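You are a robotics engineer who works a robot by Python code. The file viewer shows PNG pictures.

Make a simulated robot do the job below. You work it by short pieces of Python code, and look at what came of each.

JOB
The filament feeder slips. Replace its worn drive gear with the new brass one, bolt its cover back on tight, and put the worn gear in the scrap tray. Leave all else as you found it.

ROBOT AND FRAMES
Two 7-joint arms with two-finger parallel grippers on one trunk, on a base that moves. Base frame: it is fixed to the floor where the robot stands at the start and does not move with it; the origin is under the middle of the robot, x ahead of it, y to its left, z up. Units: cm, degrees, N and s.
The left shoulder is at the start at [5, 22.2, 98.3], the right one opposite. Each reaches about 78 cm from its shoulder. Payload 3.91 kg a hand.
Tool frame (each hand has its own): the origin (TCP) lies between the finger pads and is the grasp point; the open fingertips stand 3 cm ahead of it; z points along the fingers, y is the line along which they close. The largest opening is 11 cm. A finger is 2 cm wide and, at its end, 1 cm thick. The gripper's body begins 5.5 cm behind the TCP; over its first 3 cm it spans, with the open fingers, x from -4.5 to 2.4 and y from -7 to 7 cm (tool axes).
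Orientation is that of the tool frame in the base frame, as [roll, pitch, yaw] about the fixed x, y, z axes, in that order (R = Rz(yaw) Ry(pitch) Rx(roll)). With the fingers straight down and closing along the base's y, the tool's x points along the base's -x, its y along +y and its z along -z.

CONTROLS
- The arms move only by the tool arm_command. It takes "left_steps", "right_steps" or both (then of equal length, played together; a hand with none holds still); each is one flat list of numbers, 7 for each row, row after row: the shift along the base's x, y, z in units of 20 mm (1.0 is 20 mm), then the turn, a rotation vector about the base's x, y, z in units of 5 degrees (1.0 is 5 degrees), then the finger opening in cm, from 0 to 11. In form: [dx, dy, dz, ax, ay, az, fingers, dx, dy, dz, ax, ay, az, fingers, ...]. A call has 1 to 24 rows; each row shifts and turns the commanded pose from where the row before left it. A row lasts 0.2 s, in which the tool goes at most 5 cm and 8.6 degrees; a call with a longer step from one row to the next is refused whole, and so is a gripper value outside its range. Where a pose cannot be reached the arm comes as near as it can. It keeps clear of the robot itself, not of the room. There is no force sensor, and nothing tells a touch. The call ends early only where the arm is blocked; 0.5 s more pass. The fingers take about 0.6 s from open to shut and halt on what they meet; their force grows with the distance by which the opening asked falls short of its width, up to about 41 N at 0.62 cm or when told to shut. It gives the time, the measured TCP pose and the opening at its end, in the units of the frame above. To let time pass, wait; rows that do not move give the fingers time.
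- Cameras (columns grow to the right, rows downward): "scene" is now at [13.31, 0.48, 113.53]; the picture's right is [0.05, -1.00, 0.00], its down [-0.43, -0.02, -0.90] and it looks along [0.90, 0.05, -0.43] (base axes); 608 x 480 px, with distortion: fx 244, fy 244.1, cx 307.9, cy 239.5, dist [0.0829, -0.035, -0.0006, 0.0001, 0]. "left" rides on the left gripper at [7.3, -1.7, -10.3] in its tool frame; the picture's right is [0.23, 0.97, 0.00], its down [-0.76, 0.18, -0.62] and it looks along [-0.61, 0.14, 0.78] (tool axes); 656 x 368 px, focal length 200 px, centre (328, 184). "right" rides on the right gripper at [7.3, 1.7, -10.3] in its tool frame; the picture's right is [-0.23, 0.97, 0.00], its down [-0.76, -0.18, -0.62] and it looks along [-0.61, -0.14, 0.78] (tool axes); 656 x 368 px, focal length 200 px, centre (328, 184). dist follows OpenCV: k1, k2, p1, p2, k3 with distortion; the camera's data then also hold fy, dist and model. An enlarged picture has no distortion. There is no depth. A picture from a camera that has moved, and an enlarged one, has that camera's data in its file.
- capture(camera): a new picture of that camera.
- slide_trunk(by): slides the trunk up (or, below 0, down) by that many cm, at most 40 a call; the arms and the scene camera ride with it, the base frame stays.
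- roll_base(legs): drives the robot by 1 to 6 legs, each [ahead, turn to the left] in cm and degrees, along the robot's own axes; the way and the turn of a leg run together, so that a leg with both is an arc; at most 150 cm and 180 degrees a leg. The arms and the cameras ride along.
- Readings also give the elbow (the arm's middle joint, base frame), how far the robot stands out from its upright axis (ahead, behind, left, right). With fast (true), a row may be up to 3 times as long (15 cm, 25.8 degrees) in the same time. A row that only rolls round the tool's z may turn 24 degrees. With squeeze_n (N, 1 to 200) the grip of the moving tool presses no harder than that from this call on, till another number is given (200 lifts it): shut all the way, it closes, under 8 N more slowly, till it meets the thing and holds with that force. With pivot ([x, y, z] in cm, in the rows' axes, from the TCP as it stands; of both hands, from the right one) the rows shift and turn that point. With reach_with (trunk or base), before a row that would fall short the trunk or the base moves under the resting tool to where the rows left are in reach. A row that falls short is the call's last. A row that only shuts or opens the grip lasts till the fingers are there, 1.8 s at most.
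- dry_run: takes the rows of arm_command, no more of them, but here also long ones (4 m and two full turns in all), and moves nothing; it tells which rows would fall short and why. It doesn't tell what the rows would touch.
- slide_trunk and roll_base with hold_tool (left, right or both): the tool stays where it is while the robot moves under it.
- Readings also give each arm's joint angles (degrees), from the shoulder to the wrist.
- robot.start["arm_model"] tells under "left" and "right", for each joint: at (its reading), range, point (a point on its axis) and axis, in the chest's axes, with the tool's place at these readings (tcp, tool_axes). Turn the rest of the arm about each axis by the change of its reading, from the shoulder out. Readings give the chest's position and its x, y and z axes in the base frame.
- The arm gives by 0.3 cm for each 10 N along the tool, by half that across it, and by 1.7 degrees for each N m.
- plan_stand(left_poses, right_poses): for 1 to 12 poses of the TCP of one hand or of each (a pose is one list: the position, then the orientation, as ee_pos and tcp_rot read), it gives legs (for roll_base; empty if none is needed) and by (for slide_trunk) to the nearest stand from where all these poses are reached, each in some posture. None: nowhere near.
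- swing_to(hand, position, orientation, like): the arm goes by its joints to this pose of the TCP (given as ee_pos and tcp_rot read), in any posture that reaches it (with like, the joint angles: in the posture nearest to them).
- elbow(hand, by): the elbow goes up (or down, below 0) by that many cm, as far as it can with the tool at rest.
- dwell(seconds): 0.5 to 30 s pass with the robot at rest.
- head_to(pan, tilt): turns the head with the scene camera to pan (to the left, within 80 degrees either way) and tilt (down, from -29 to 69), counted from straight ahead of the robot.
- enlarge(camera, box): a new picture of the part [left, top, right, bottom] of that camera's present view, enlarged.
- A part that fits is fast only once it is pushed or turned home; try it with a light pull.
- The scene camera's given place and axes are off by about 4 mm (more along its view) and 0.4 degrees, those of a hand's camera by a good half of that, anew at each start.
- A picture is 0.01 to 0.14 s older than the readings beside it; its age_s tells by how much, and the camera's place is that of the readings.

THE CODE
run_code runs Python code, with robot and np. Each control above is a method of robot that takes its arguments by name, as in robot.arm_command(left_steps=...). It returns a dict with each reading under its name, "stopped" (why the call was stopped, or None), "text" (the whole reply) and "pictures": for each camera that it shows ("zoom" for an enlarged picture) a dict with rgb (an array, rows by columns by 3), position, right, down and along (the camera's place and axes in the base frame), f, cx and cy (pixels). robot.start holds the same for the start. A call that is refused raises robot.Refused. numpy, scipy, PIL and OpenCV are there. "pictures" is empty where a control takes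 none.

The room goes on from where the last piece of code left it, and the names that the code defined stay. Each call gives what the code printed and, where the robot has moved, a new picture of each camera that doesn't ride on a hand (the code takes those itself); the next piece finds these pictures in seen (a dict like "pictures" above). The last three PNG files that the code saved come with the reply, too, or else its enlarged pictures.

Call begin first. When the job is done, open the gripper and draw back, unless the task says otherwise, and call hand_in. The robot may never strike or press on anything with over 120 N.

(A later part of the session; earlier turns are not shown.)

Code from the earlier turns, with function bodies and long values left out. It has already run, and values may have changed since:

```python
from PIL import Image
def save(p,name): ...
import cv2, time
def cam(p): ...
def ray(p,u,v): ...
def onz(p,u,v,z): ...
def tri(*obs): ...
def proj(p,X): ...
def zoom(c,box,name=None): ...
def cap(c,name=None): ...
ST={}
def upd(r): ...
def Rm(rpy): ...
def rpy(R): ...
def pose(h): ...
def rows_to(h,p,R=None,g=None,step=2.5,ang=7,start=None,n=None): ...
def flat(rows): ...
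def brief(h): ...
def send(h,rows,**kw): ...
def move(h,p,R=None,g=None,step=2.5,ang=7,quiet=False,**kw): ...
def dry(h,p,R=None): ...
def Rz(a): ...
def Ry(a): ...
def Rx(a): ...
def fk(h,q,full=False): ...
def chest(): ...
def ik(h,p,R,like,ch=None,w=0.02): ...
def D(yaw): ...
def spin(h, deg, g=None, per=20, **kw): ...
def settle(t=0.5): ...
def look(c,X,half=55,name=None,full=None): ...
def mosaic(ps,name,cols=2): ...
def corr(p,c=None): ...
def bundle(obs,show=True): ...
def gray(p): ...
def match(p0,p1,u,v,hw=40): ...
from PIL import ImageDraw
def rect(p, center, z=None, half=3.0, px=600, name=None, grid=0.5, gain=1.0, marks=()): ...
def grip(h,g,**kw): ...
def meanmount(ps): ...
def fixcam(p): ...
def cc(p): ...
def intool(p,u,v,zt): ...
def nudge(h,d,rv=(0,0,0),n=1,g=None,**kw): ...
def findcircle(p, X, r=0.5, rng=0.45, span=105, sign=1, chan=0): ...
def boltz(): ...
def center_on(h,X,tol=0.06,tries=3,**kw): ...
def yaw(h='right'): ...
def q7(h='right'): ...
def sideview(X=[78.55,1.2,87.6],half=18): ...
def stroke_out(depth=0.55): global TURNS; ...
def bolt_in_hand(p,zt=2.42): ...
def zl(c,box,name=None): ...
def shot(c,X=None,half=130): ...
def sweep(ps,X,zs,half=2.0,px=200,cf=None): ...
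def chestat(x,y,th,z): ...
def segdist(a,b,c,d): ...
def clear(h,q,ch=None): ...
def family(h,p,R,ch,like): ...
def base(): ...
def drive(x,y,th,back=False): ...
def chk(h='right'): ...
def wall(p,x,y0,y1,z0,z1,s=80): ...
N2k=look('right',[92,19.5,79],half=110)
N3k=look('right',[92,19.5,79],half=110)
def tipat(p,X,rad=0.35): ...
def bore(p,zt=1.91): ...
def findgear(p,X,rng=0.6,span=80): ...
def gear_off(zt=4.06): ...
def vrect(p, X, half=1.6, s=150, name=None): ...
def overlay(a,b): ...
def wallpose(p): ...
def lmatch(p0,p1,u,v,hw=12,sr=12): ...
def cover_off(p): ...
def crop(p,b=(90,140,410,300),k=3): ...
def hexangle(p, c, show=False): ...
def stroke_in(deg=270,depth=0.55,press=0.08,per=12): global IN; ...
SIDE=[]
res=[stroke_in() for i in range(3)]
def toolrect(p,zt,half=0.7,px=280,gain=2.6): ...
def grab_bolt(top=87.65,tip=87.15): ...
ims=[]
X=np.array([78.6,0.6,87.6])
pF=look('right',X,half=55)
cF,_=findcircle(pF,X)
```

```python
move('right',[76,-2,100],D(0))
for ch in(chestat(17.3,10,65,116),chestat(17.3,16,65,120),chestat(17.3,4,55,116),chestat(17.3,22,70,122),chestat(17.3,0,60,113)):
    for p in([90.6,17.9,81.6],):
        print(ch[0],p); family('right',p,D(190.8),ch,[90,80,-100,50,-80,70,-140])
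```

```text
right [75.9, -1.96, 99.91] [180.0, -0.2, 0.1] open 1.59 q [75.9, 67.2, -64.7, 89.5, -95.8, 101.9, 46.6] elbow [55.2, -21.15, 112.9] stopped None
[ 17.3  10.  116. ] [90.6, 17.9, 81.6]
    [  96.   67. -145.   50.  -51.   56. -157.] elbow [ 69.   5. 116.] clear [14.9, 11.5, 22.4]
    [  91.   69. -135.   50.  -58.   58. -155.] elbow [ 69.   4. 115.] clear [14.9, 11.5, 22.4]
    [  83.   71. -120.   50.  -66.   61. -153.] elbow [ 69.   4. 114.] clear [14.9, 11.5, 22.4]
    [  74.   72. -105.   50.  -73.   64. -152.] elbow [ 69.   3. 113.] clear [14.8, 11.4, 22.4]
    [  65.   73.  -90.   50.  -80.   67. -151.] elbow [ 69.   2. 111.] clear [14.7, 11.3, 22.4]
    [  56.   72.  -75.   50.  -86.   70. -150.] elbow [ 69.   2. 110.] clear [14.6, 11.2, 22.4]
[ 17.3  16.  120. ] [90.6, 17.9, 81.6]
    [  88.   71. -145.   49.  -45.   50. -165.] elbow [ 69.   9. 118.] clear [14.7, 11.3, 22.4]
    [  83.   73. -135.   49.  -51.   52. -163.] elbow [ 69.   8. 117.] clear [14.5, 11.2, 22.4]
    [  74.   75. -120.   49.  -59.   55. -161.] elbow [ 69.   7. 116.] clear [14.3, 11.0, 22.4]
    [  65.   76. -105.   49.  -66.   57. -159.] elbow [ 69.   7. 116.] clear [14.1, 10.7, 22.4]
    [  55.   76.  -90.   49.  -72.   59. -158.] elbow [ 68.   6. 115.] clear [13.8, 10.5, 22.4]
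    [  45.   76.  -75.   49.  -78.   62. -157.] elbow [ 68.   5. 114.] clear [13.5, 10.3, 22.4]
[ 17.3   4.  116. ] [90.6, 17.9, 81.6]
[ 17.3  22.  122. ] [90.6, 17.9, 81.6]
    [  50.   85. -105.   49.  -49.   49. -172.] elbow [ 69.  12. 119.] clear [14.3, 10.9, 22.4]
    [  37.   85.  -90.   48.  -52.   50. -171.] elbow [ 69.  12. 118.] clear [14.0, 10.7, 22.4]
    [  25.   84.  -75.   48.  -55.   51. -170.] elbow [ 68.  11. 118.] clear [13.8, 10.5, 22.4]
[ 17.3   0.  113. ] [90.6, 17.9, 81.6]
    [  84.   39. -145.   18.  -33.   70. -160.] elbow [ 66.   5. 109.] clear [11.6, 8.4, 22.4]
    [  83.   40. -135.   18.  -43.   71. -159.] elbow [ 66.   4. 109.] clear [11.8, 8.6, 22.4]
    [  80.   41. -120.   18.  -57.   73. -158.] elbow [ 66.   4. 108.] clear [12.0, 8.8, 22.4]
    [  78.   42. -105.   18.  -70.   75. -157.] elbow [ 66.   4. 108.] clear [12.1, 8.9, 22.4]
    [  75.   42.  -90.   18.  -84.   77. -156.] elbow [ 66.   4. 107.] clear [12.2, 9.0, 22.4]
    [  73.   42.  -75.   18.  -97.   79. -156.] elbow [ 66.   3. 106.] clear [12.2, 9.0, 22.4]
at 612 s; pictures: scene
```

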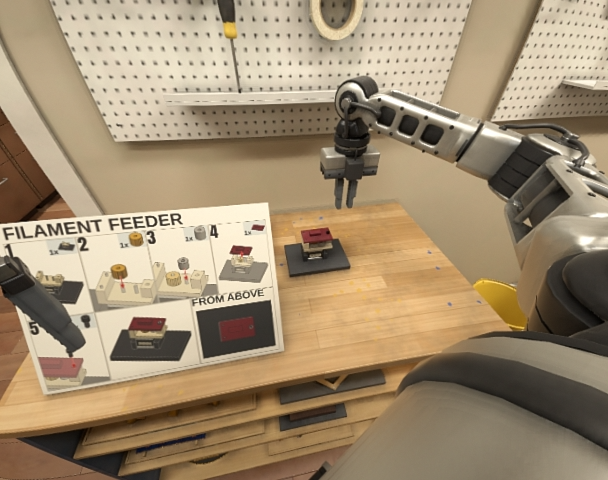

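```python
move('right',[58,-27,104],D(0))
r=upd(robot.roll_base(legs=[[0,39]])); print(base(),r['stopped'],ST['chest position']); brief('right'); chk()
move('right',[78,2,100],D(45)); spin('right',130,per=20); brief('right'); chk()
move('right',[86,8,94],D(180)); chk()
move('right',[88,15,88],D(185)); chk(); brief('right')
```

```text
right [58.26, -26.99, 104.04] [179.7, 0.3, -0.1] open 1.59 q [77.0, 123.9, -70.1, 110.9, -80.1, 96.1, 15.0] elbow [29.81, -32.44, 119.63] stopped None
[17.3  14.91 65.7 ] None [17.49, 14.81, 115.7]
right [75.45, 8.2, 103.98] [179.7, 0.2, 39.1] open 1.59 q [76.8, 123.8, -70.0, 110.8, -80.1, 96.1, 15.1] elbow [57.11, -13.93, 119.79] stopped None
   clear [29.2, 20.8, 9.9]
right [78.0, 1.95, 99.89] [-179.9, 0.4, 45.0] open 1.59 q [77.9, 129.0, -80.6, 103.5, -82.6, 88.6, -4.5] elbow [54.83, -14.99, 119.51] stopped None
right [77.92, 2.17, 99.93] [-179.9, -0.3, 175.1] open 1.59 q [84.3, 128.3, -83.0, 103.8, -85.9, 92.0, -133.8] elbow [55.38, -15.22, 117.83] stopped None
   clear [30.0, 21.5, 16.0]
right [86.13, 7.96, 94.02] [179.8, -0.3, 179.6] open 1.59 q [84.1, 108.5, -92.0, 82.5, -86.9, 82.9, -140.5] elbow [62.81, -8.51, 116.96] stopped None
   clear [25.1, 18.8, 19.0]
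right [87.98, 15.12, 87.95] [-179.7, 0.1, -174.7] open 1.59 q [79.8, 94.3, -98.8, 73.6, -83.9, 72.1, -141.4] elbow [66.78, -2.14, 115.59] stopped None
   clear [20.2, 14.1, 19.3]
right [87.98, 15.12, 87.95] [-179.7, 0.1, -174.7] open 1.59 q [79.8, 94.3, -98.8, 73.6, -83.9, 72.1, -141.4] elbow [66.78, -2.14, 115.59] stopped None
at 624 s; pictures: scene
```

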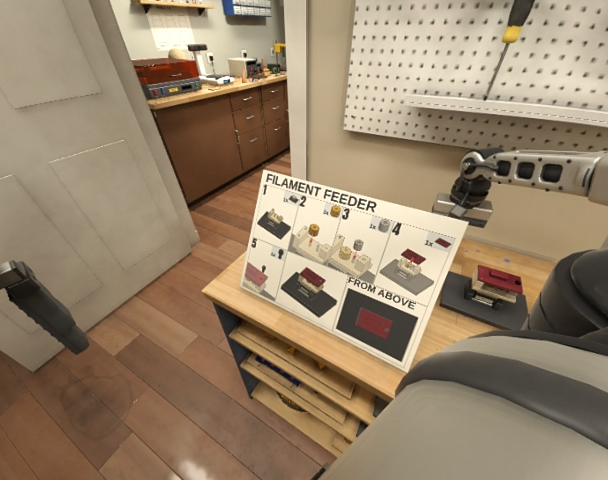

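```python
upd(robot.head_to(pan=-66,tilt=35))
move('right',[90.5,17.95,83.3],D(190.8),step=1.0); settle(); chk()
KEYP=np.array([90.5,17.9,79.05])
p=look('right',KEYP+[1.5,0,0],half=90,name='a.png'); KH0=p
rect(fixcam(p),KEYP+[1.5,0,0],half=4,px=800,grid=0.5,gain=1.3,name='b.png',marks=[p['tool'][0]]);
```

```text
right [90.49, 17.82, 83.32] [-179.8, -0.2, -169.5] open 1.59 q [74.0, 82.3, -102.0, 57.8, -76.2, 65.7, -152.3] elbow [68.62, 2.81, 113.97] stopped None
   clear [15.1, 11.6, 22.0]
at 627 s; pictures: scene, a.png, b.png
```

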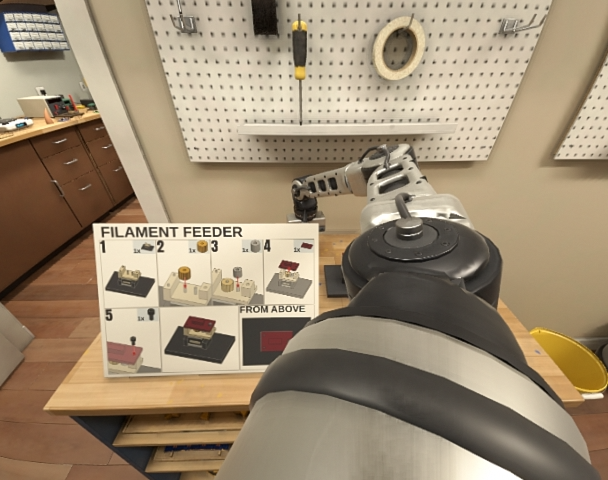

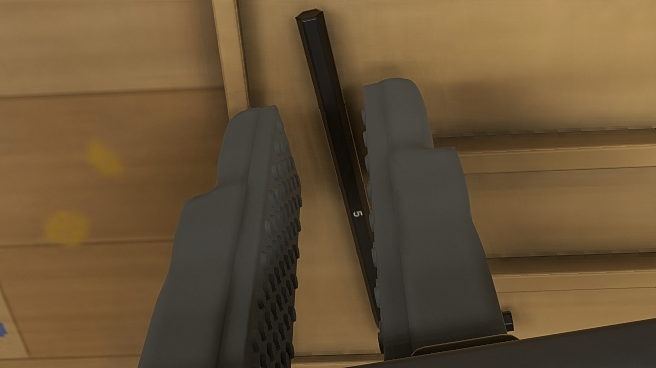

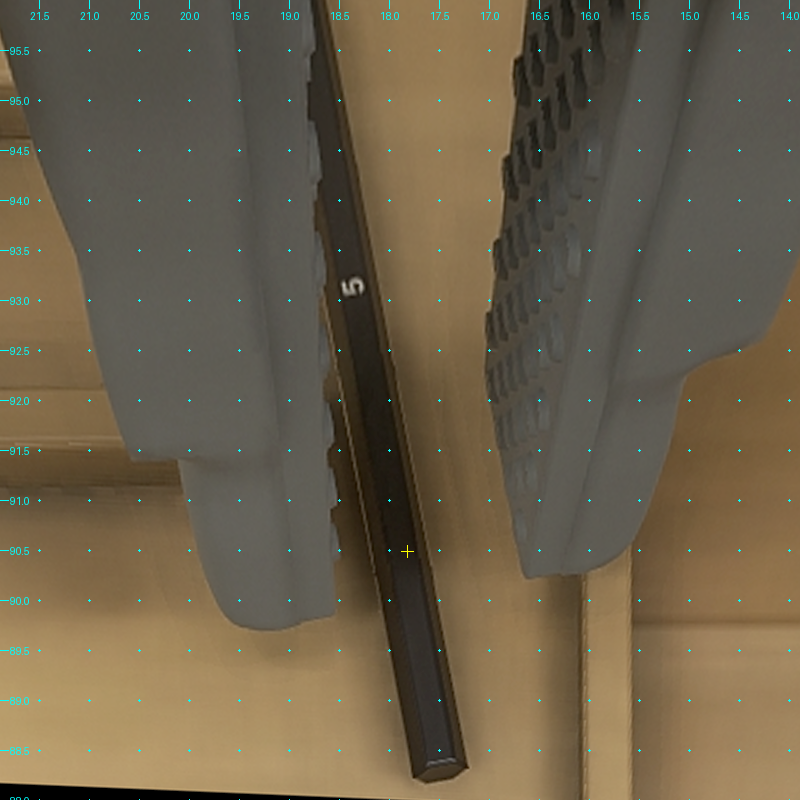

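```python
KEYREF=dict(end=np.array([88.4,17.49]),five=np.array([93.15,18.37]))
grip('right',1.05); nudge('right',[-0.1,0.1,-0.8],n=3); settle(); brief('right')
p=look('right',KEYP,half=55,name='a.png')
P,R=p['tool']; f=[P+R@np.array([a,b,3]) for a in(-1,1) for b in(-1.55,-0.52,0.52,1.55)]
rect(fixcam(p),KEYP,half=2.6,px=728,grid=0.5,gain=1.3,name='b.png',marks=[P]+f);
```

```text
right opening 1.07
right [90.35, 17.91, 82.55] [179.7, -0.1, -169.5] open 1.07 q [72.7, 82.0, -102.3, 57.5, -75.0, 64.1, -152.7] elbow [68.45, 3.05, 113.75] stopped None
at 629 s; pictures: scene, a.png, b.png
```

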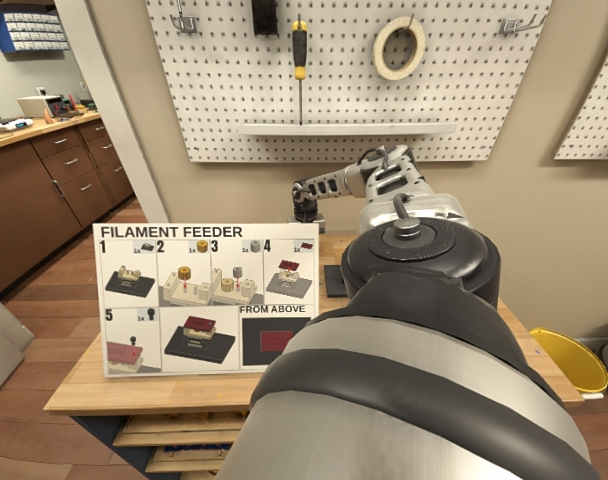

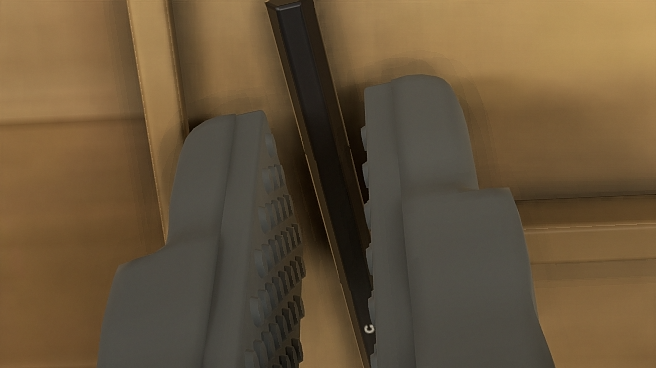

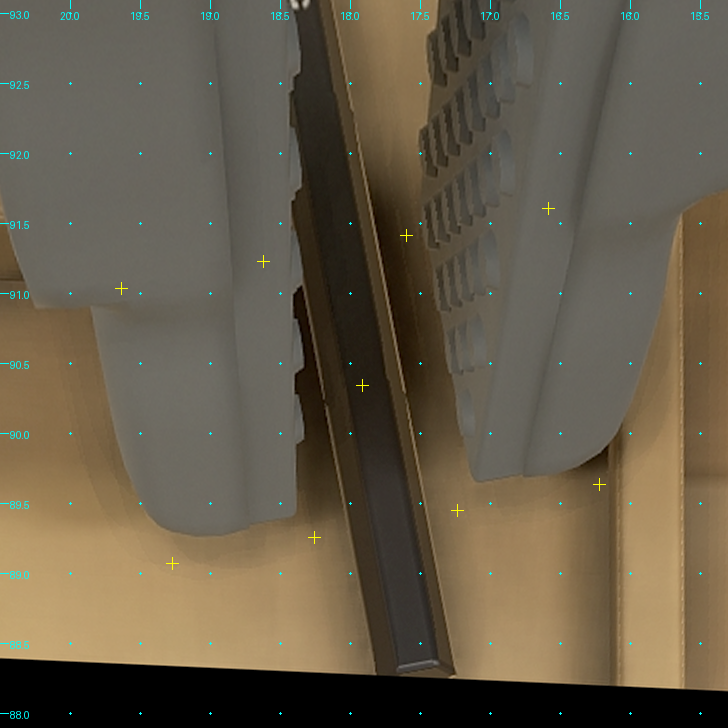

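```python
for dv in([0,0.06,-0.6],[0,0,-0.35],[0,0,-0.2]):
    nudge('right',dv,n=3); settle(); brief('right')
ka=look('right',KEYP,half=70)
assert pose('right')[0][2]<81.8
grip('right',0,squeeze_n=200); settle(); brief('right'); KEY0=pose('right'); kb=look('right',KEYP,half=70)
nudge('right',[0,0,1.6],n=5); settle(); brief('right'); kc=look('right',KEYP+[0,0,1.5],half=70); kd=shot('right')
mosaic([ka,kb,kc,kd],'a.png')
```

```text
right [90.33, 17.92, 82.09] [179.7, -0.1, -169.5] open 1.07 q [71.9, 81.3, -102.5, 56.8, -74.3, 63.3, -153.0] elbow [68.47, 3.66, 113.31] stopped None
right [90.41, 17.85, 81.82] [179.8, 0.0, -169.5] open 1.06 q [71.3, 81.1, -102.5, 56.3, -73.8, 62.8, -153.3] elbow [68.85, 3.67, 113.23] stopped None
right [90.4, 17.88, 81.82] [180.0, 0.0, -169.3] open 1.08 q [71.3, 80.9, -102.5, 56.2, -74.1, 62.9, -153.4] elbow [68.99, 3.5, 113.25] stopped None
Traceback (most recent call last):
  File "code95", line 4, in <module>
    assert pose('right')[0][2]<81.8
           ^^^^^^^^^^^^^^^^^^^^^^^^
AssertionError
at 634 s; pictures: scene, 1173_zoom.png
```

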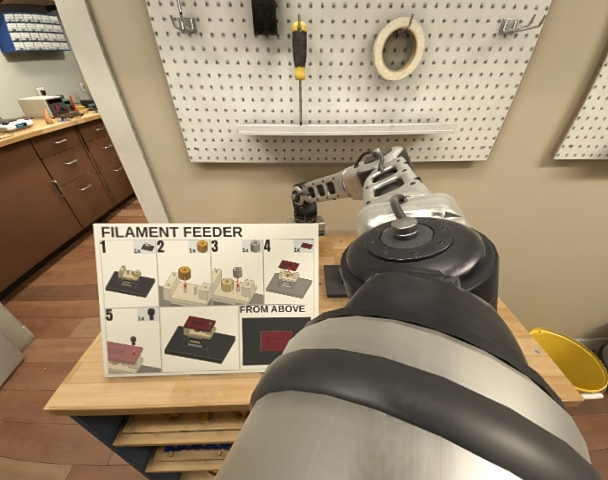

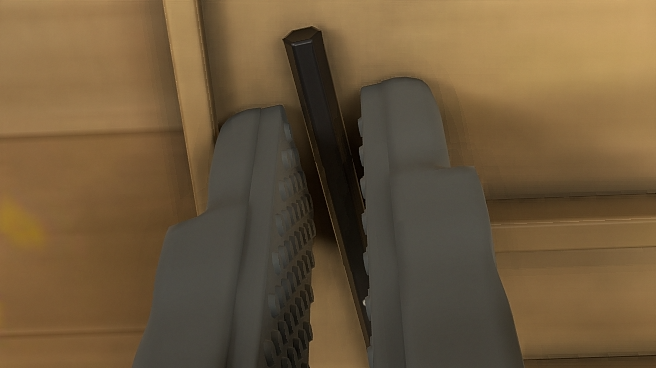

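```python
nudge('right',[0,0.08,0.4],n=2); grip('right',0.72); settle(); brief('right')
for dv in([0,0,-0.3],[0,0,-0.2]):
    nudge('right',dv,n=2); settle(); brief('right')
kb=look('right',KEYP,half=70); mosaic([ka,kb],'a.png')
```

```text
right opening 0.67
right [90.31, 17.95, 81.81] [-179.9, -0.1, -169.1] open 0.67 q [71.5, 81.0, -102.4, 56.6, -74.4, 63.0, -153.1] elbow [68.47, 3.76, 113.48] stopped None
right [90.31, 17.94, 81.79] [180.0, 0.0, -169.4] open 0.67 q [71.2, 80.8, -102.4, 56.2, -74.1, 63.0, -153.3] elbow [68.82, 3.76, 113.43] stopped None
right [90.31, 17.94, 81.79] [180.0, 0.0, -169.4] open 0.67 q [71.1, 80.7, -102.4, 56.0, -74.0, 62.9, -153.5] elbow [68.82, 3.76, 113.43] stopped None
at 638 s; pictures: scene, a.png
```

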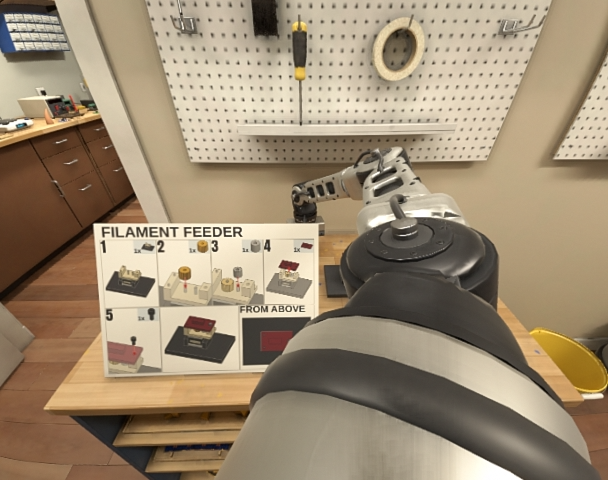

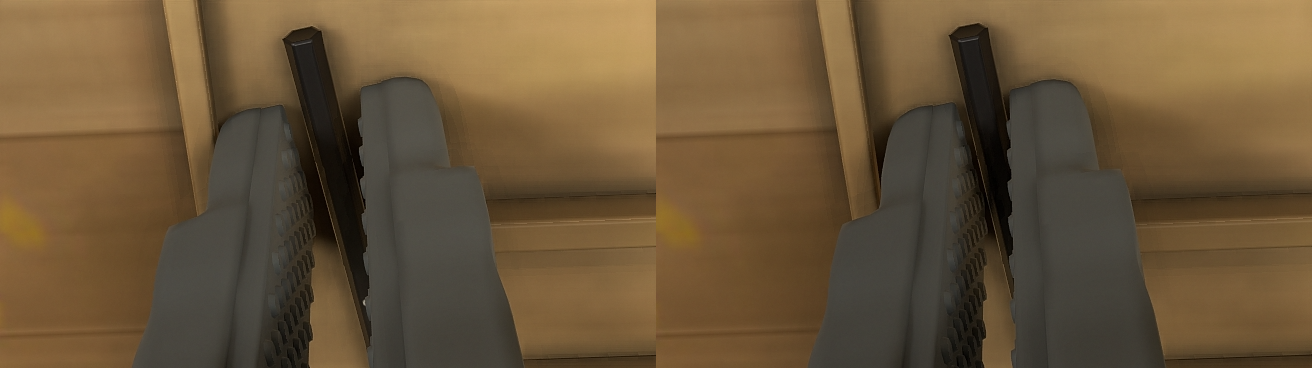

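```python
nudge('right',[0,0,0.38],n=2)
grip('right',0,squeeze_n=200); settle(); brief('right'); KEY0=pose('right'); kb=look('right',KEYP,half=70); kbf=shot('right')
nudge('right',[0,0,1.8],n=6); settle(); brief('right'); kc=look('right',KEYP+[0,0,1.6],half=70); kd=shot('right')
mosaic([kb,kc,kbf,kd],'a.png')
```

```text
right opening 0.42
right [90.42, 18.07, 81.79] [-179.9, 0.0, -169.5] open 0.42 q [71.3, 80.7, -102.3, 56.3, -74.4, 63.1, -152.9] elbow [68.82, 3.76, 113.43] stopped None
right [90.27, 18.01, 83.49] [-179.9, -0.1, -169.4] open 0.42 q [73.6, 82.8, -100.9, 58.8, -77.0, 65.9, -151.8] elbow [68.51, 2.82, 113.95] stopped None
at 641 s; pictures: scene, a.png
```

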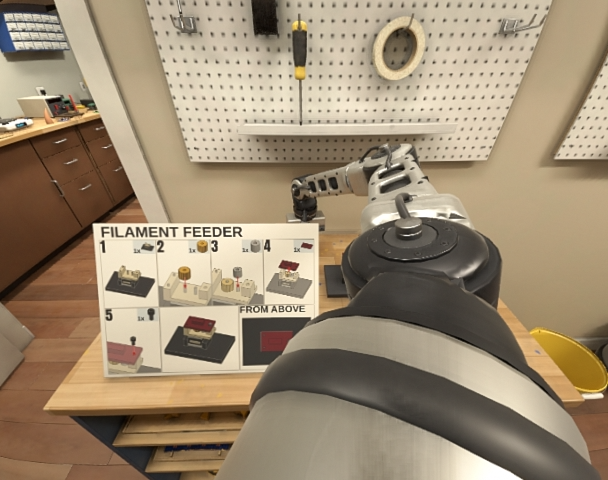

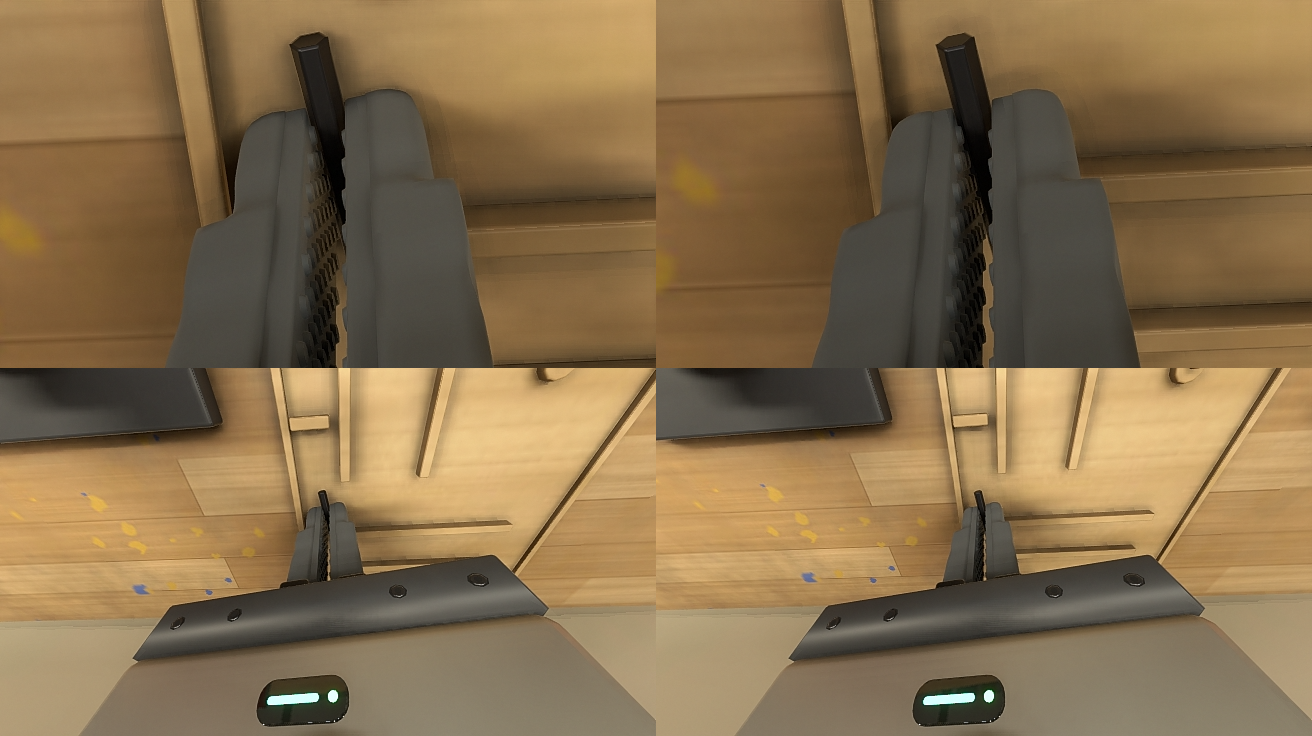

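```python
KEYSTAND=(base().copy(),list(ST['chest position']))
move('right',[87,13,88],D(185),step=1.5); chk()
move('right',[82,3,95],D(180)); chk()
move('right',[74,-6,102],D(170)); chk()
spin('right',-120,per=12)
upd(robot.slide_trunk(by=6)); move('right',[68,-3,114],D(50)); chk()
move('right',[66,20,115],D(50)); chk(); print(ST['stands out'])
drive(17.3,-14,-20,back=True); brief('right'); brief('left')
upd(robot.head_to(pan=25,tilt=40));
```

```text
right [87.23, 13.08, 88.16] [179.9, 0.2, -175.1] open 0.42 q [76.2, 98.0, -96.3, 76.8, -83.3, 71.0, -141.9] elbow [65.92, -4.03, 116.02] stopped None
   clear [21.7, 14.8, 18.6]
right [81.75, 2.97, 94.94] [180.0, 0.0, -179.7] open 0.42 q [79.5, 121.4, -89.2, 94.3, -85.1, 81.5, -142.2] elbow [58.29, -13.13, 118.05] stopped None
   clear [28.5, 20.2, 18.1]
right [74.21, -5.98, 101.98] [179.9, 0.1, 169.8] open 0.42 q [78.0, 143.7, -79.8, 105.8, -79.9, 90.1, -141.5] elbow [47.78, -18.06, 120.44] stopped None
   clear [31.0, 27.4, 22.0]
right [67.89, -3.12, 114.13] [-180.0, -0.4, 49.9] open 0.42 q [87.9, 147.0, -65.3, 118.3, -76.6, 109.3, -10.4] elbow [45.8, -18.88, 122.93] stopped None
   clear [33.7, 33.9, 20.7]
right [66.07, 20.24, 114.85] [-179.9, 0.2, 49.9] open 0.42 q [59.0, 109.1, -38.6, 124.0, -69.0, 102.4, 37.2] elbow [62.84, -7.87, 127.2] stopped None
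   clear [29.7, 27.6, 10.6]
[38.4, 29.3, 44.6, 57.4]
base [ 17.32 -14.28  89.9 ] None
base [ 17.4  -14.33 -20.6 ] None [17.33, -14.3, 121.44]
right [26.0, -62.56, 114.94] [-179.9, 0.4, -36.1] open 0.42 q [59.0, 109.2, -38.7, 124.0, -69.1, 102.2, 37.0] elbow [-1.95, -61.19, 127.22] stopped None
left [47.93, -14.9, 116.85] [-179.8, 0.1, -6.8] open 10.98 q [-63.5, 142.7, 94.7, 125.2, -60.7, 94.6, 103.6] elbow [56.26, 12.44, 132.83] stopped None
at 664 s; pictures: scene
```

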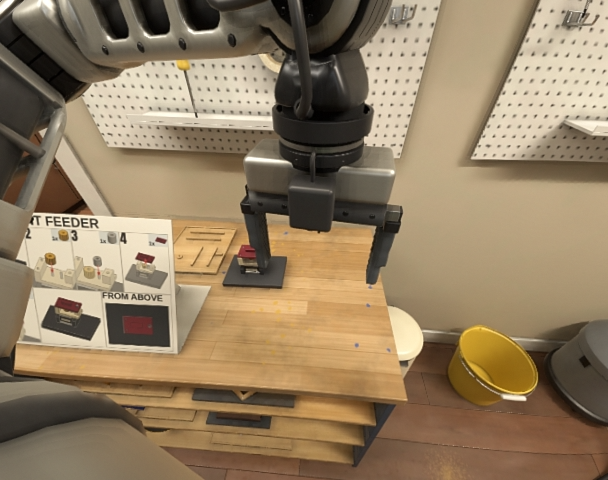

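```python
move('right',[48,-48,106],D(-10)); 
def simswing(h,q0,q1):
    c,C=chest()
    for t in np.linspace(0,1,7):
        q=np.array(q0)*(1-t)+np.array(q1)*t; P,R,pts,_=fk(h,q,True); print('  ',(C@P+c).round(0),'elbow',(C@pts[3]+c).round(0),clear(h,q))
move('left',[52,10,118],D(0))
q,e,el=ik('left',[56,6,116],D(0),[130,70,-110,105,-70,100,40]); print(q,e,el); simswing('left',ST['left_joint angles'],q)
print('bolt'); family('left',[78.6,0.6,97.5],D(0),chest(),[110,50,-110,70,-80,80,30])
print('handover'); family('left',[59,-16,103],D(0),chest(),[110,50,-110,70,-80,80,30])
RH=np.array([[0,0,-1],[-1,0,0],[0,1,0]],float).T
family('right',[59.5,-18.9,95],RH,chest(),[60,30,-60,70,0,60,0])
```

```text
right [48.13, -47.86, 105.98] [179.9, -0.1, -10.0] open 0.42 q [77.4, 50.7, -67.8, 112.9, -92.8, 104.4, 49.8] elbow [25.29, -64.62, 117.89] stopped None
left [51.92, 8.12, 117.91] [179.9, 0.3, -0.4] open 10.98 q [-36.4, 92.0, 74.6, 132.5, -60.6, 115.9, 71.1] elbow [42.39, 31.81, 123.77] stopped None
[ 136.    82.1 -107.4  127.2  -67.4  108.4   68.3] 0.02 [ 44.3  30.5 125.2]
   [ 52.   8. 118.] elbow [ 42.  32. 123.] [32.2, 32.2, 22.5]
   [ 52.   8. 117.] elbow [ 42.  32. 123.] [32.2, 32.1, 21.7]
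   [ 53.   8. 116.] elbow [ 42.  32. 122.] [31.5, 31.3, 20.9]
   [ 54.   7. 116.] elbow [ 43.  32. 121.] [30.6, 30.4, 20.5]
   [ 54.   6. 116.] elbow [ 44.  31. 122.] [30.0, 29.8, 20.2]
   [ 55.   6. 116.] elbow [ 45.  31. 123.] [30.3, 30.1, 20.0]
   [ 56.   6. 116.] elbow [ 44.  30. 125.] [31.7, 31.3, 19.4]
bolt
    [ 114.   41. -145.   74.  -58.   61.   36.] elbow [ 57.  14. 129.] clear [27.5, 19.3, 17.8]
    [ 110.   45. -135.   74.  -66.   66.   39.] elbow [ 57.  16. 128.] clear [25.8, 18.5, 17.8]
    [ 102.   49. -120.   74.  -76.   73.   41.] elbow [ 57.  17. 125.] clear [23.4, 17.1, 17.8]
    [  93.   51. -105.   74.  -84.   79.   42.] elbow [ 56.  18. 122.] clear [21.2, 15.8, 17.8]
    [ 84.  52. -90.  74. -92.  85.  43.] elbow [ 56.  19. 119.] clear [19.2, 14.5, 17.8]
    [  75.   51.  -75.   74. -100.   91.   42.] elbow [ 56.  18. 117.] clear [17.4, 13.1, 17.8]
handover
    [ 135.   19. -145.  113.  -53.   48.   78.] elbow [ 53.   5. 140.] clear [39.0, 35.7, 32.4]
    [ 128.   27. -135.  113.  -64.   57.   85.] elbow [ 55.   8. 137.] clear [35.5, 33.4, 32.4]
    [ 116.   35. -120.  113.  -75.   69.   90.] elbow [ 57.  11. 132.] clear [29.7, 29.1, 32.4]
    [ 104.   39. -105.  113.  -82.   80.   92.] elbow [ 58.  12. 127.] clear [24.6, 24.5, 32.4]
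    [ 91.  40. -90. 113. -89.  90.  93.] elbow [ 58.  13. 122.] clear [20.1, 20.1, 32.4]
    [ 79.  39. -75. 113. -95. 101.  93.] elbow [ 58.  12. 117.] clear [16.3, 16.3, 32.4]
    [  84.    0. -145.   62.   52.   71.   35.] elbow [ 42. -46. 117.] clear [68.1, 53.6, 34.7]
    [  80.    5. -135.   62.   41.   66.   40.] elbow [ 41. -48. 115.] clear [69.8, 53.6, 34.7]
    [  74.   10. -120.   62.   23.   62.   48.] elbow [ 40. -50. 112.] clear [71.6, 53.6, 34.7]
    [  66.   13. -105.   62.    5.   60.   57.] elbow [ 38. -51. 109.] clear [72.4, 53.6, 34.7]
    [ 58.  14. -90.  62. -12.  60.  66.] elbow [ 36. -51. 106.] clear [72.4, 53.6, 34.7]
    [ 51.  13. -75.  62. -29.  63.  75.] elbow [ 34. -49. 103.] clear [71.6, 53.6, 34.7]
at 670 s; pictures: scene
```

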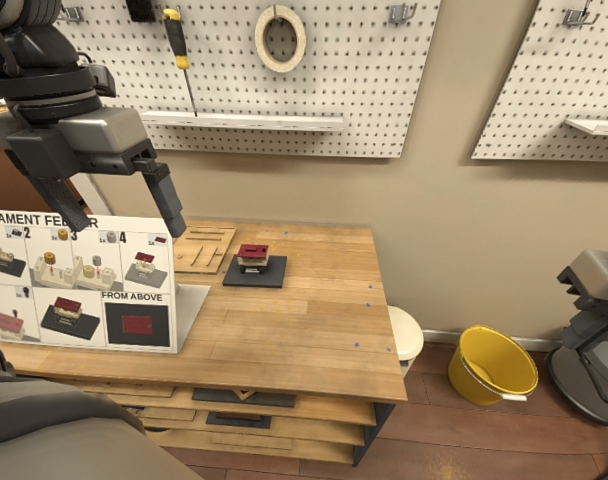

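```python
upd(robot.swing_to(hand='left',position=[56,6,116],orientation=[180,0,0],like=[float(x) for x in q])); brief('left')
move('left',[62,-2,110],D(0),g=3.0)
dry('right',[61,-22,98],RH)
move('right',[58,-30,102],Rx(30)@D(-50),ang=6); move('right',[61,-21,96],RH,ang=6); settle(); brief('right')
upd(robot.head_to(pan=15,tilt=42))
sK=look('scene',[61,-18,99],half=70,name='a.png')
```

```text
left [55.94, 6.07, 116.01] [-180.0, 0.2, -0.1] open 10.98 q [-54.7, 97.7, 83.5, 127.3, -68.2, 109.6, 68.8] elbow [44.49, 30.49, 124.99] stopped None
left [62.16, -2.08, 109.89] [179.8, -0.1, -0.2] open 3.01 q [-51.8, 117.7, 59.1, 117.2, -73.4, 85.8, 69.9] elbow [50.48, 24.17, 130.7] stopped None
every row is in reach
right [57.97, -30.37, 101.92] [-159.7, 22.4, -45.6] open 0.42 q [68.2, 24.6, -66.1, 90.9, -87.2, 84.4, 90.5] elbow [35.01, -56.13, 112.16] stopped None
right [60.98, -20.94, 96.21] [87.7, 89.7, 177.3] open 0.42 q [42.2, 7.4, -50.7, 57.7, -52.8, 74.6, 84.6] elbow [32.92, -46.48, 100.53] stopped None
right [60.95, -20.94, 96.24] [124.8, 89.8, -145.5] open 0.42 q [42.2, 7.4, -50.8, 57.8, -52.9, 74.5, 84.6] elbow [32.83, -46.24, 100.51] stopped None
at 684 s; pictures: scene, a.png
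```

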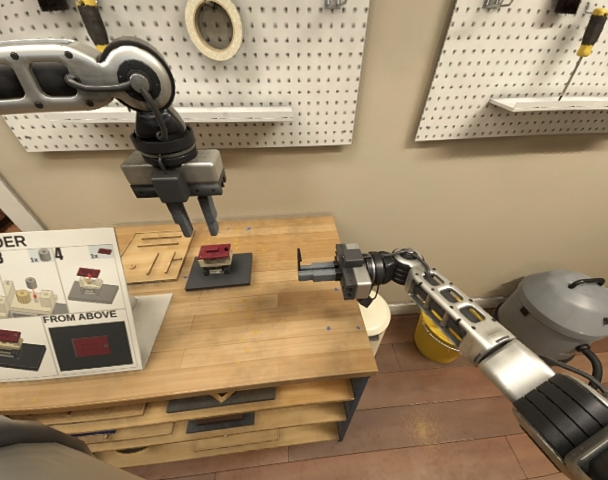

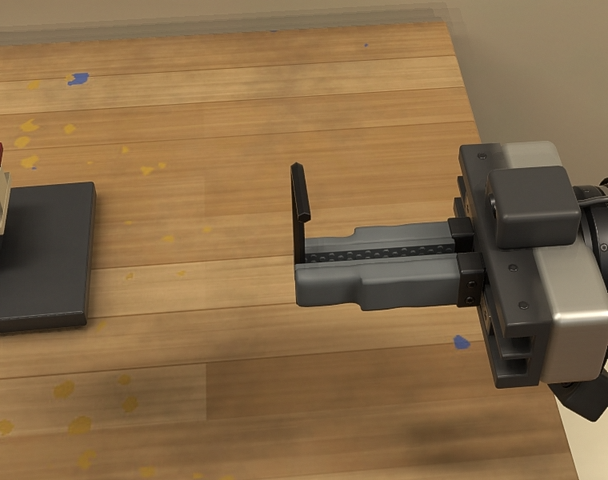

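```python
q,e,el=ik('left',[66,2,108],D(0),[110,55,-105,105,-80,90,60]); print(q,e,el); simswing('left',ST['left_joint angles'],q)
try:
    r=upd(robot.swing_to(hand='left',position=[66,2,108],orientation=[180,0,0],like=[float(x) for x in q])); print(r['text'][:300]); brief('left')
except robot.Refused as ex: print('refused',ex)
```

```text
[ 111.8   68.9 -105.6  110.3  -81.1   91.9   60.9] 0.01 [ 50.3  26.2 125.8]
   [ 62.  -2. 110.] elbow [ 51.  25. 130.] [31.3, 28.0, 19.1]
   [ 64.   7. 111.] elbow [ 45.  29. 131.] [35.1, 27.5, 11.9]
   [ 64.  11. 110.] elbow [ 42.  32. 128.] [35.4, 25.1, 8.3]
   [ 63.  11. 107.] elbow [ 41.  32. 123.] [32.9, 22.1, 7.2]
   [ 64.   7. 106.] elbow [ 44.  31. 120.] [29.1, 20.1, 9.3]
   [ 65.   3. 106.] elbow [ 48.  29. 121.] [26.5, 20.7, 12.7]
   [ 66.   2. 108.] elbow [ 50.  26. 126.] [27.9, 23.9, 14.0]
clock: 690.0
left_ee_pos: [65.93, 2.05, 108.01]
left_tcp_rot: [179.7, -0.1, -0.2]
left_opening: 3.01
left_joint angles: [107.8, 69.8, -100.6, 110.5, -82.2, 93.4, 60.8]
left_elbow: [50.28, 25.8, 124.95]
right_ee_pos: [61.01, -20.85, 96.2]
right_tcp_rot: [133.6, 89.8, -136.6]
right_opening: 0.42
right
left [65.93, 2.05, 108.01] [179.7, -0.1, -0.2] open 3.01 q [107.8, 69.8, -100.6, 110.5, -82.2, 93.4, 60.8] elbow [50.28, 25.8, 124.95] stopped None
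at 690 s; pictures: scene
```

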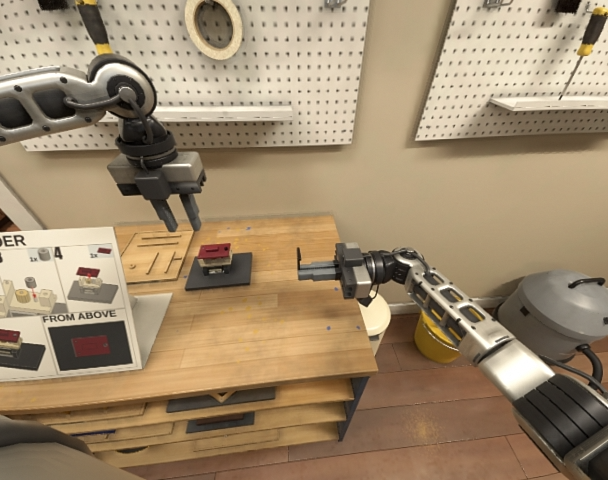

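```python
X=np.array([78.58,0.62,87.6]); LC=[]
move('left',[76,0,104],D(0),g=3.0,quiet=True)
for z in(98,91.8):
    move('left',[78.58,0.62,z],D(0),step=1.5); chk('left')
    for dy in(0,90,90,-90,-90,-90,90):
        if dy: spin('left',dy,per=22)
        settle(); p=look('left',X,half=55); c,sc=findcircle(p,X,rng=0.6); P,R=p['tool']; LC.append((p,c))
        print(z,round(yaw('left')),c,sc,'in tool',R.T@(c-P),'q7',q7('left'))
mosaic([rect(fixcam(p),X,half=1.0,px=180,gain=2,grid=0,marks=[c]) for p,c in LC],'a.png',cols=7)
```

```text
left [78.38, 0.52, 97.93] [-179.9, -0.1, 0.3] open 3.01 q [93.3, 51.3, -104.3, 74.8, -84.9, 79.2, 43.4] elbow [56.41, 18.43, 122.28] stopped None
   clear [21.4, 16.0, 17.6]
98 0 [78.61  0.65 87.6 ] 0.49 in tool [ 0.214 -0.131 10.341] q7 43.4
98 90 [78.65  0.65 87.6 ] 0.5 in tool [ 0.092  0.244 10.381] q7 133.6
98 144 [78.59  0.58 87.6 ] 0.5 in tool [-0.058  0.166 10.382] q7 173.1
98 55 [78.55  0.55 87.6 ] 0.5 in tool [ 0.095  0.09  10.411] q7 92.9
98 -35 [78.55  0.76 87.6 ] 0.5 in tool [-0.032 -0.131 10.31 ] q7 4.6
98 -125 [78.66  0.65 87.6 ] 0.5 in tool [-0.044  0.018 10.27 ] q7 -84.2
98 -35 [78.6   0.69 87.6 ] 0.5 in tool [-0.025 -0.227 10.209] q7 4.5
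left [78.56, 0.58, 91.83] [-179.9, 0.2, 0.1] open 3.01 q [57.1, 44.9, -53.5, 70.1, -115.3, 93.0, 37.8] elbow [54.94, 16.71, 110.22] stopped None
   clear [15.0, 8.9, 17.8]
91.8 0 [78.54  0.67 87.6 ] 0.5 in tool [-0.003 -0.103  4.24 ] q7 37.7
91.8 90 [78.51  0.51 87.6 ] 0.48 in tool [-0.02 -0.04  4.35] q7 125.3
91.8 158 [78.55  0.69 87.6 ] 0.5 in tool [ 0.    -0.021  4.23 ] q7 172.5
91.8 68 [78.69  0.58 87.6 ] 0.48 in tool [-0.074  0.002  4.241] q7 100.7
91.8 -22 [78.55  0.61 87.6 ] 0.49 in tool [-0.061 -0.058  4.3  ] q7 14.3
91.8 -112 [78.57  0.59 87.6 ] 0.5 in tool [-0.024  0.024  4.241] q7 -74.1
91.8 -22 [78.51  0.63 87.6 ] 0.49 in tool [-0.024 -0.015  4.29 ] q7 14.1
at 720 s; pictures: scene, a.png
```

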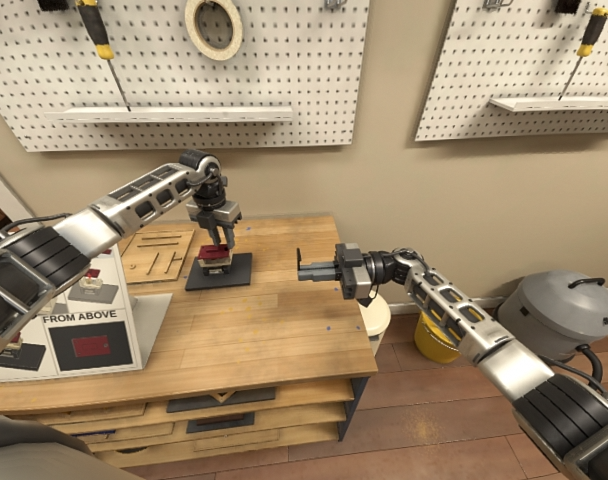

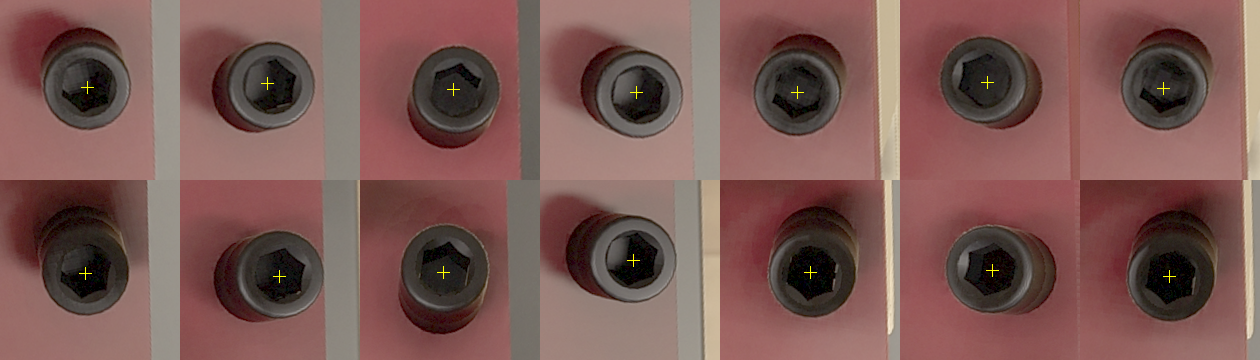

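```python
brief('left'); chk('left')
nudge('left',[0,0,6],n=4); upd(robot.elbow(hand='left',by=122-ST['left_elbow'][2])); brief('left'); chk('left')
move('left',[70,-10,110],D(0)); 
P,R=pose('right'); print(P,R)
corner=P+R@np.array([-7.3,0,2.85]); print('corner',corner)
move('left',[corner[0]-0.55,corner[1],corner[2]+6.5],D(0),step=1.5); settle()
hA=look('left',corner+[-1,0,-1],half=70,name='a.png'); sA=look('scene',corner,half=45,name='b.png')
```

```text
left [78.56, 0.61, 91.89] [179.8, 0.4, -21.8] open 3.01 q [53.9, 43.0, -47.3, 69.6, -119.3, 95.4, 14.1] elbow [54.4, 16.13, 109.45] stopped None
   clear [14.6, 8.7, 18.0]
left [78.62, 0.79, 97.86] [179.8, 0.4, -21.9] open 3.01 q [90.5, 51.1, -100.5, 73.0, -86.4, 80.7, 20.1] elbow [56.33, 18.15, 121.39] stopped None
   clear [20.7, 15.7, 17.9]
left [70.16, -10.06, 109.95] [-179.9, -0.1, 0.1] open 3.01 q [103.8, 44.8, -95.6, 91.6, -80.1, 94.0, 67.1] elbow [56.87, 15.54, 126.79] stopped None
[ 60.91 -20.86  96.07] [[-0.003 -1.     0.003]
 [-0.002  0.003  1.   ]
 [-1.     0.003 -0.002]]
corner [ 60.939 -17.994 103.363]
left [60.37, -18.11, 110.01] [-179.9, -0.1, 0.0] open 3.01 q [104.8, 35.0, -94.2, 104.8, -77.2, 91.2, 89.8] elbow [58.06, 10.7, 127.93] stopped None
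at 728 s; pictures: scene, a.png, b.png
```

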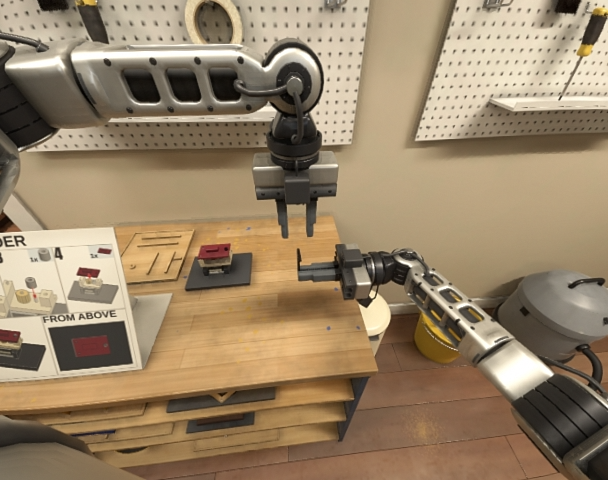

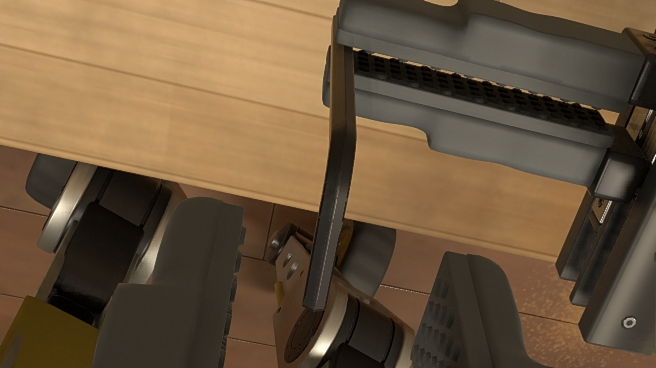

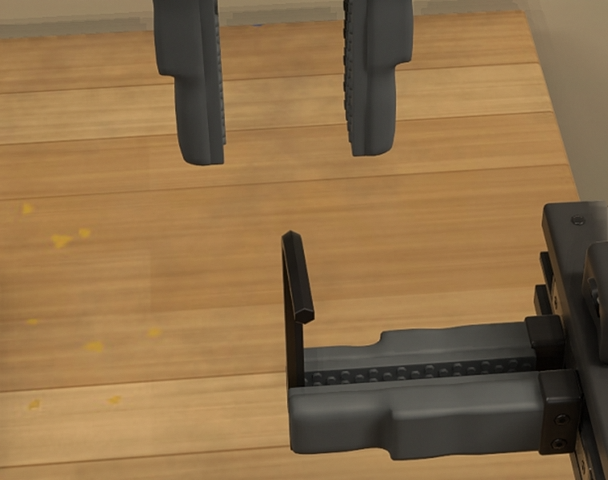

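```python
move('left',[corner[0]-0.55,corner[1]+3,corner[2]+3],D(80),step=1.5,ang=8); settle(); brief('left')
hB=look('left',corner+[-0.5,0,-4.5],half=100,name='a.png')
rect(fixcam(hA),[59.5,-18,103.6],half=2.5,px=500,gain=1.6,name='b.png',marks=[hA['tool'][0]])
def yrect(p,y,x0,x1,z0,z1,s=60,name=None):
    q=cc(p) if 'tool' in p else p; j,i=np.mgrid[0:int((z1-z0)*s),0:int((x1-x0)*s)]
    Y=np.stack([x0+i/s,np.full(i.shape,y,float),z1-j/s],-1)-q['position']
    w=Y@q['along']; U=q['cx']+q['f']*(Y@q['right'])/w; V=q['cy']+q['f']*(Y@q['down'])/w
    I=Image.fromarray(cv2.remap(p['rgb'],U.astype(np.float32),V.astype(np.float32),cv2.INTER_CUBIC)); dr=ImageDraw.Draw(I)
    for x in np.arange(np.ceil(x0),x1,1.0):
        dr.text(((x-x0)*s-6,2),'%d'%x,fill=(0,255,255))
        for z in np.arange(np.ceil(z0),z1,1.0): dr.ellipse([(x-x0)*s-1,(z1-z)*s-1,(x-x0)*s+1,(z1-z)*s+1],fill=(0,255,255))
    for z in np.arange(np.ceil(z0),z1,1.0): dr.text((2,(z1-z)*s-5),'%d'%z,fill=(0,255,255))
    if name: I.save(name)
    return np.array(I)
yrect(hB,-18.0,56.5,63.5,93,105,s=65,name='c.png');
```

```text
left [60.22, -14.96, 106.29] [179.9, 0.0, 80.2] open 3.01 q [105.9, 41.0, -101.5, 111.0, -79.3, 84.7, 168.9] elbow [57.51, 13.8, 127.46] stopped None
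left [60.22, -14.96, 106.3] [179.9, 0.1, 80.1] open 3.01 q [105.9, 41.0, -101.5, 111.0, -79.2, 84.8, 168.8] elbow [57.51, 13.8, 127.46] stopped None
at 731 s; pictures: scene, a.png, b.png, c.png
```

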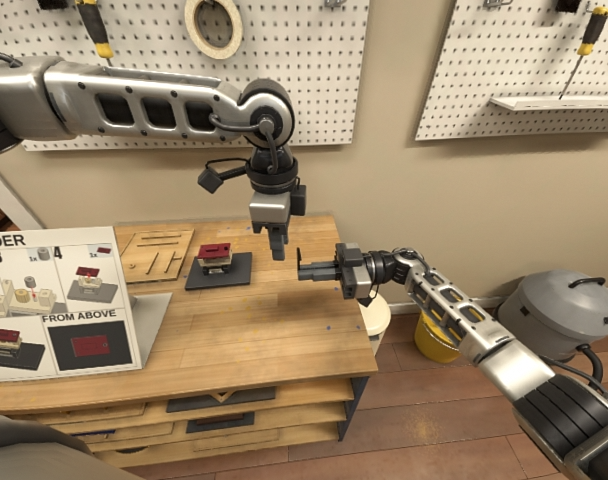

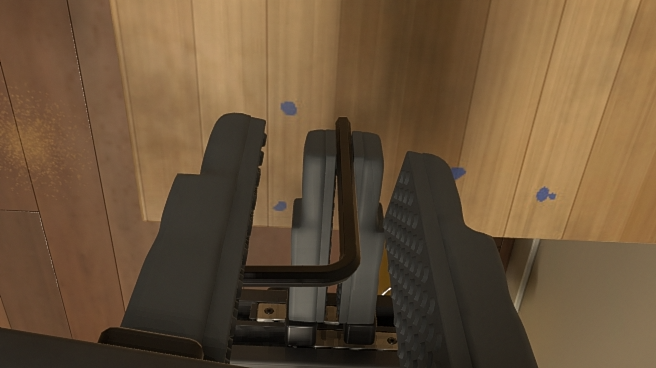

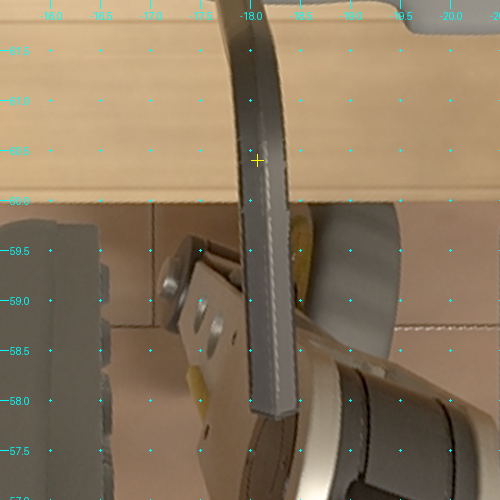

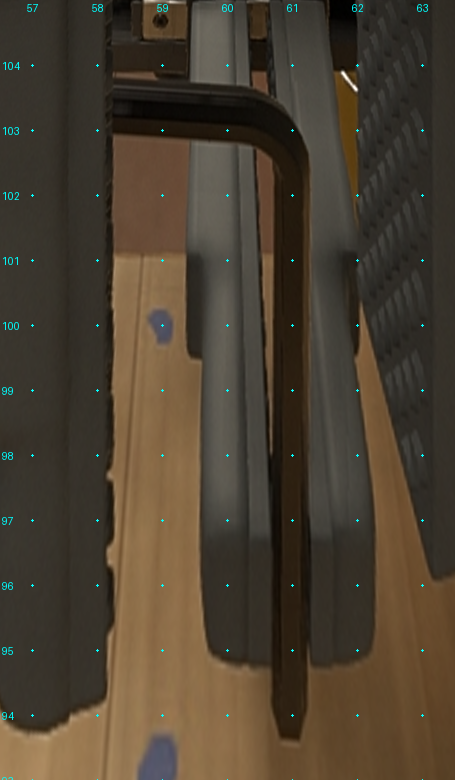

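```python
move('left',[60.45,-18.1,109.5],D(3),step=1.0,ang=8,g=2.0)
move('left',[60.45,-18.1,103.7],D(3),step=1.0); settle(); brief('left')
P,R=pose('left'); hC=look('left',P+[0,0,-2.5],half=70,name='a.png')
rect(fixcam(hC),[60,-18,103.4],half=2.5,px=500,gain=1.6,name='b.png',marks=[P]); look('scene',P+[0,0,-2.5],half=45,name='c.png');
```

```text
left [60.4, -18.12, 109.65] [-179.8, 0.3, 2.9] open 2.03 q [104.1, 34.9, -94.3, 104.5, -77.6, 91.0, 92.6] elbow [58.03, 10.72, 127.74] stopped None
left [60.62, -18.03, 103.62] [-179.9, -0.2, 2.6] open 2.03 q [98.1, 35.5, -98.0, 106.5, -84.8, 85.1, 93.4] elbow [58.83, 10.6, 124.89] stopped None
left [60.63, -18.05, 103.65] [-180.0, -0.2, 2.6] open 2.03 q [98.2, 35.5, -98.0, 106.5, -84.8, 85.1, 93.4] elbow [58.98, 10.64, 125.25] stopped None
at 736 s; pictures: scene, a.png, b.png, c.png
```

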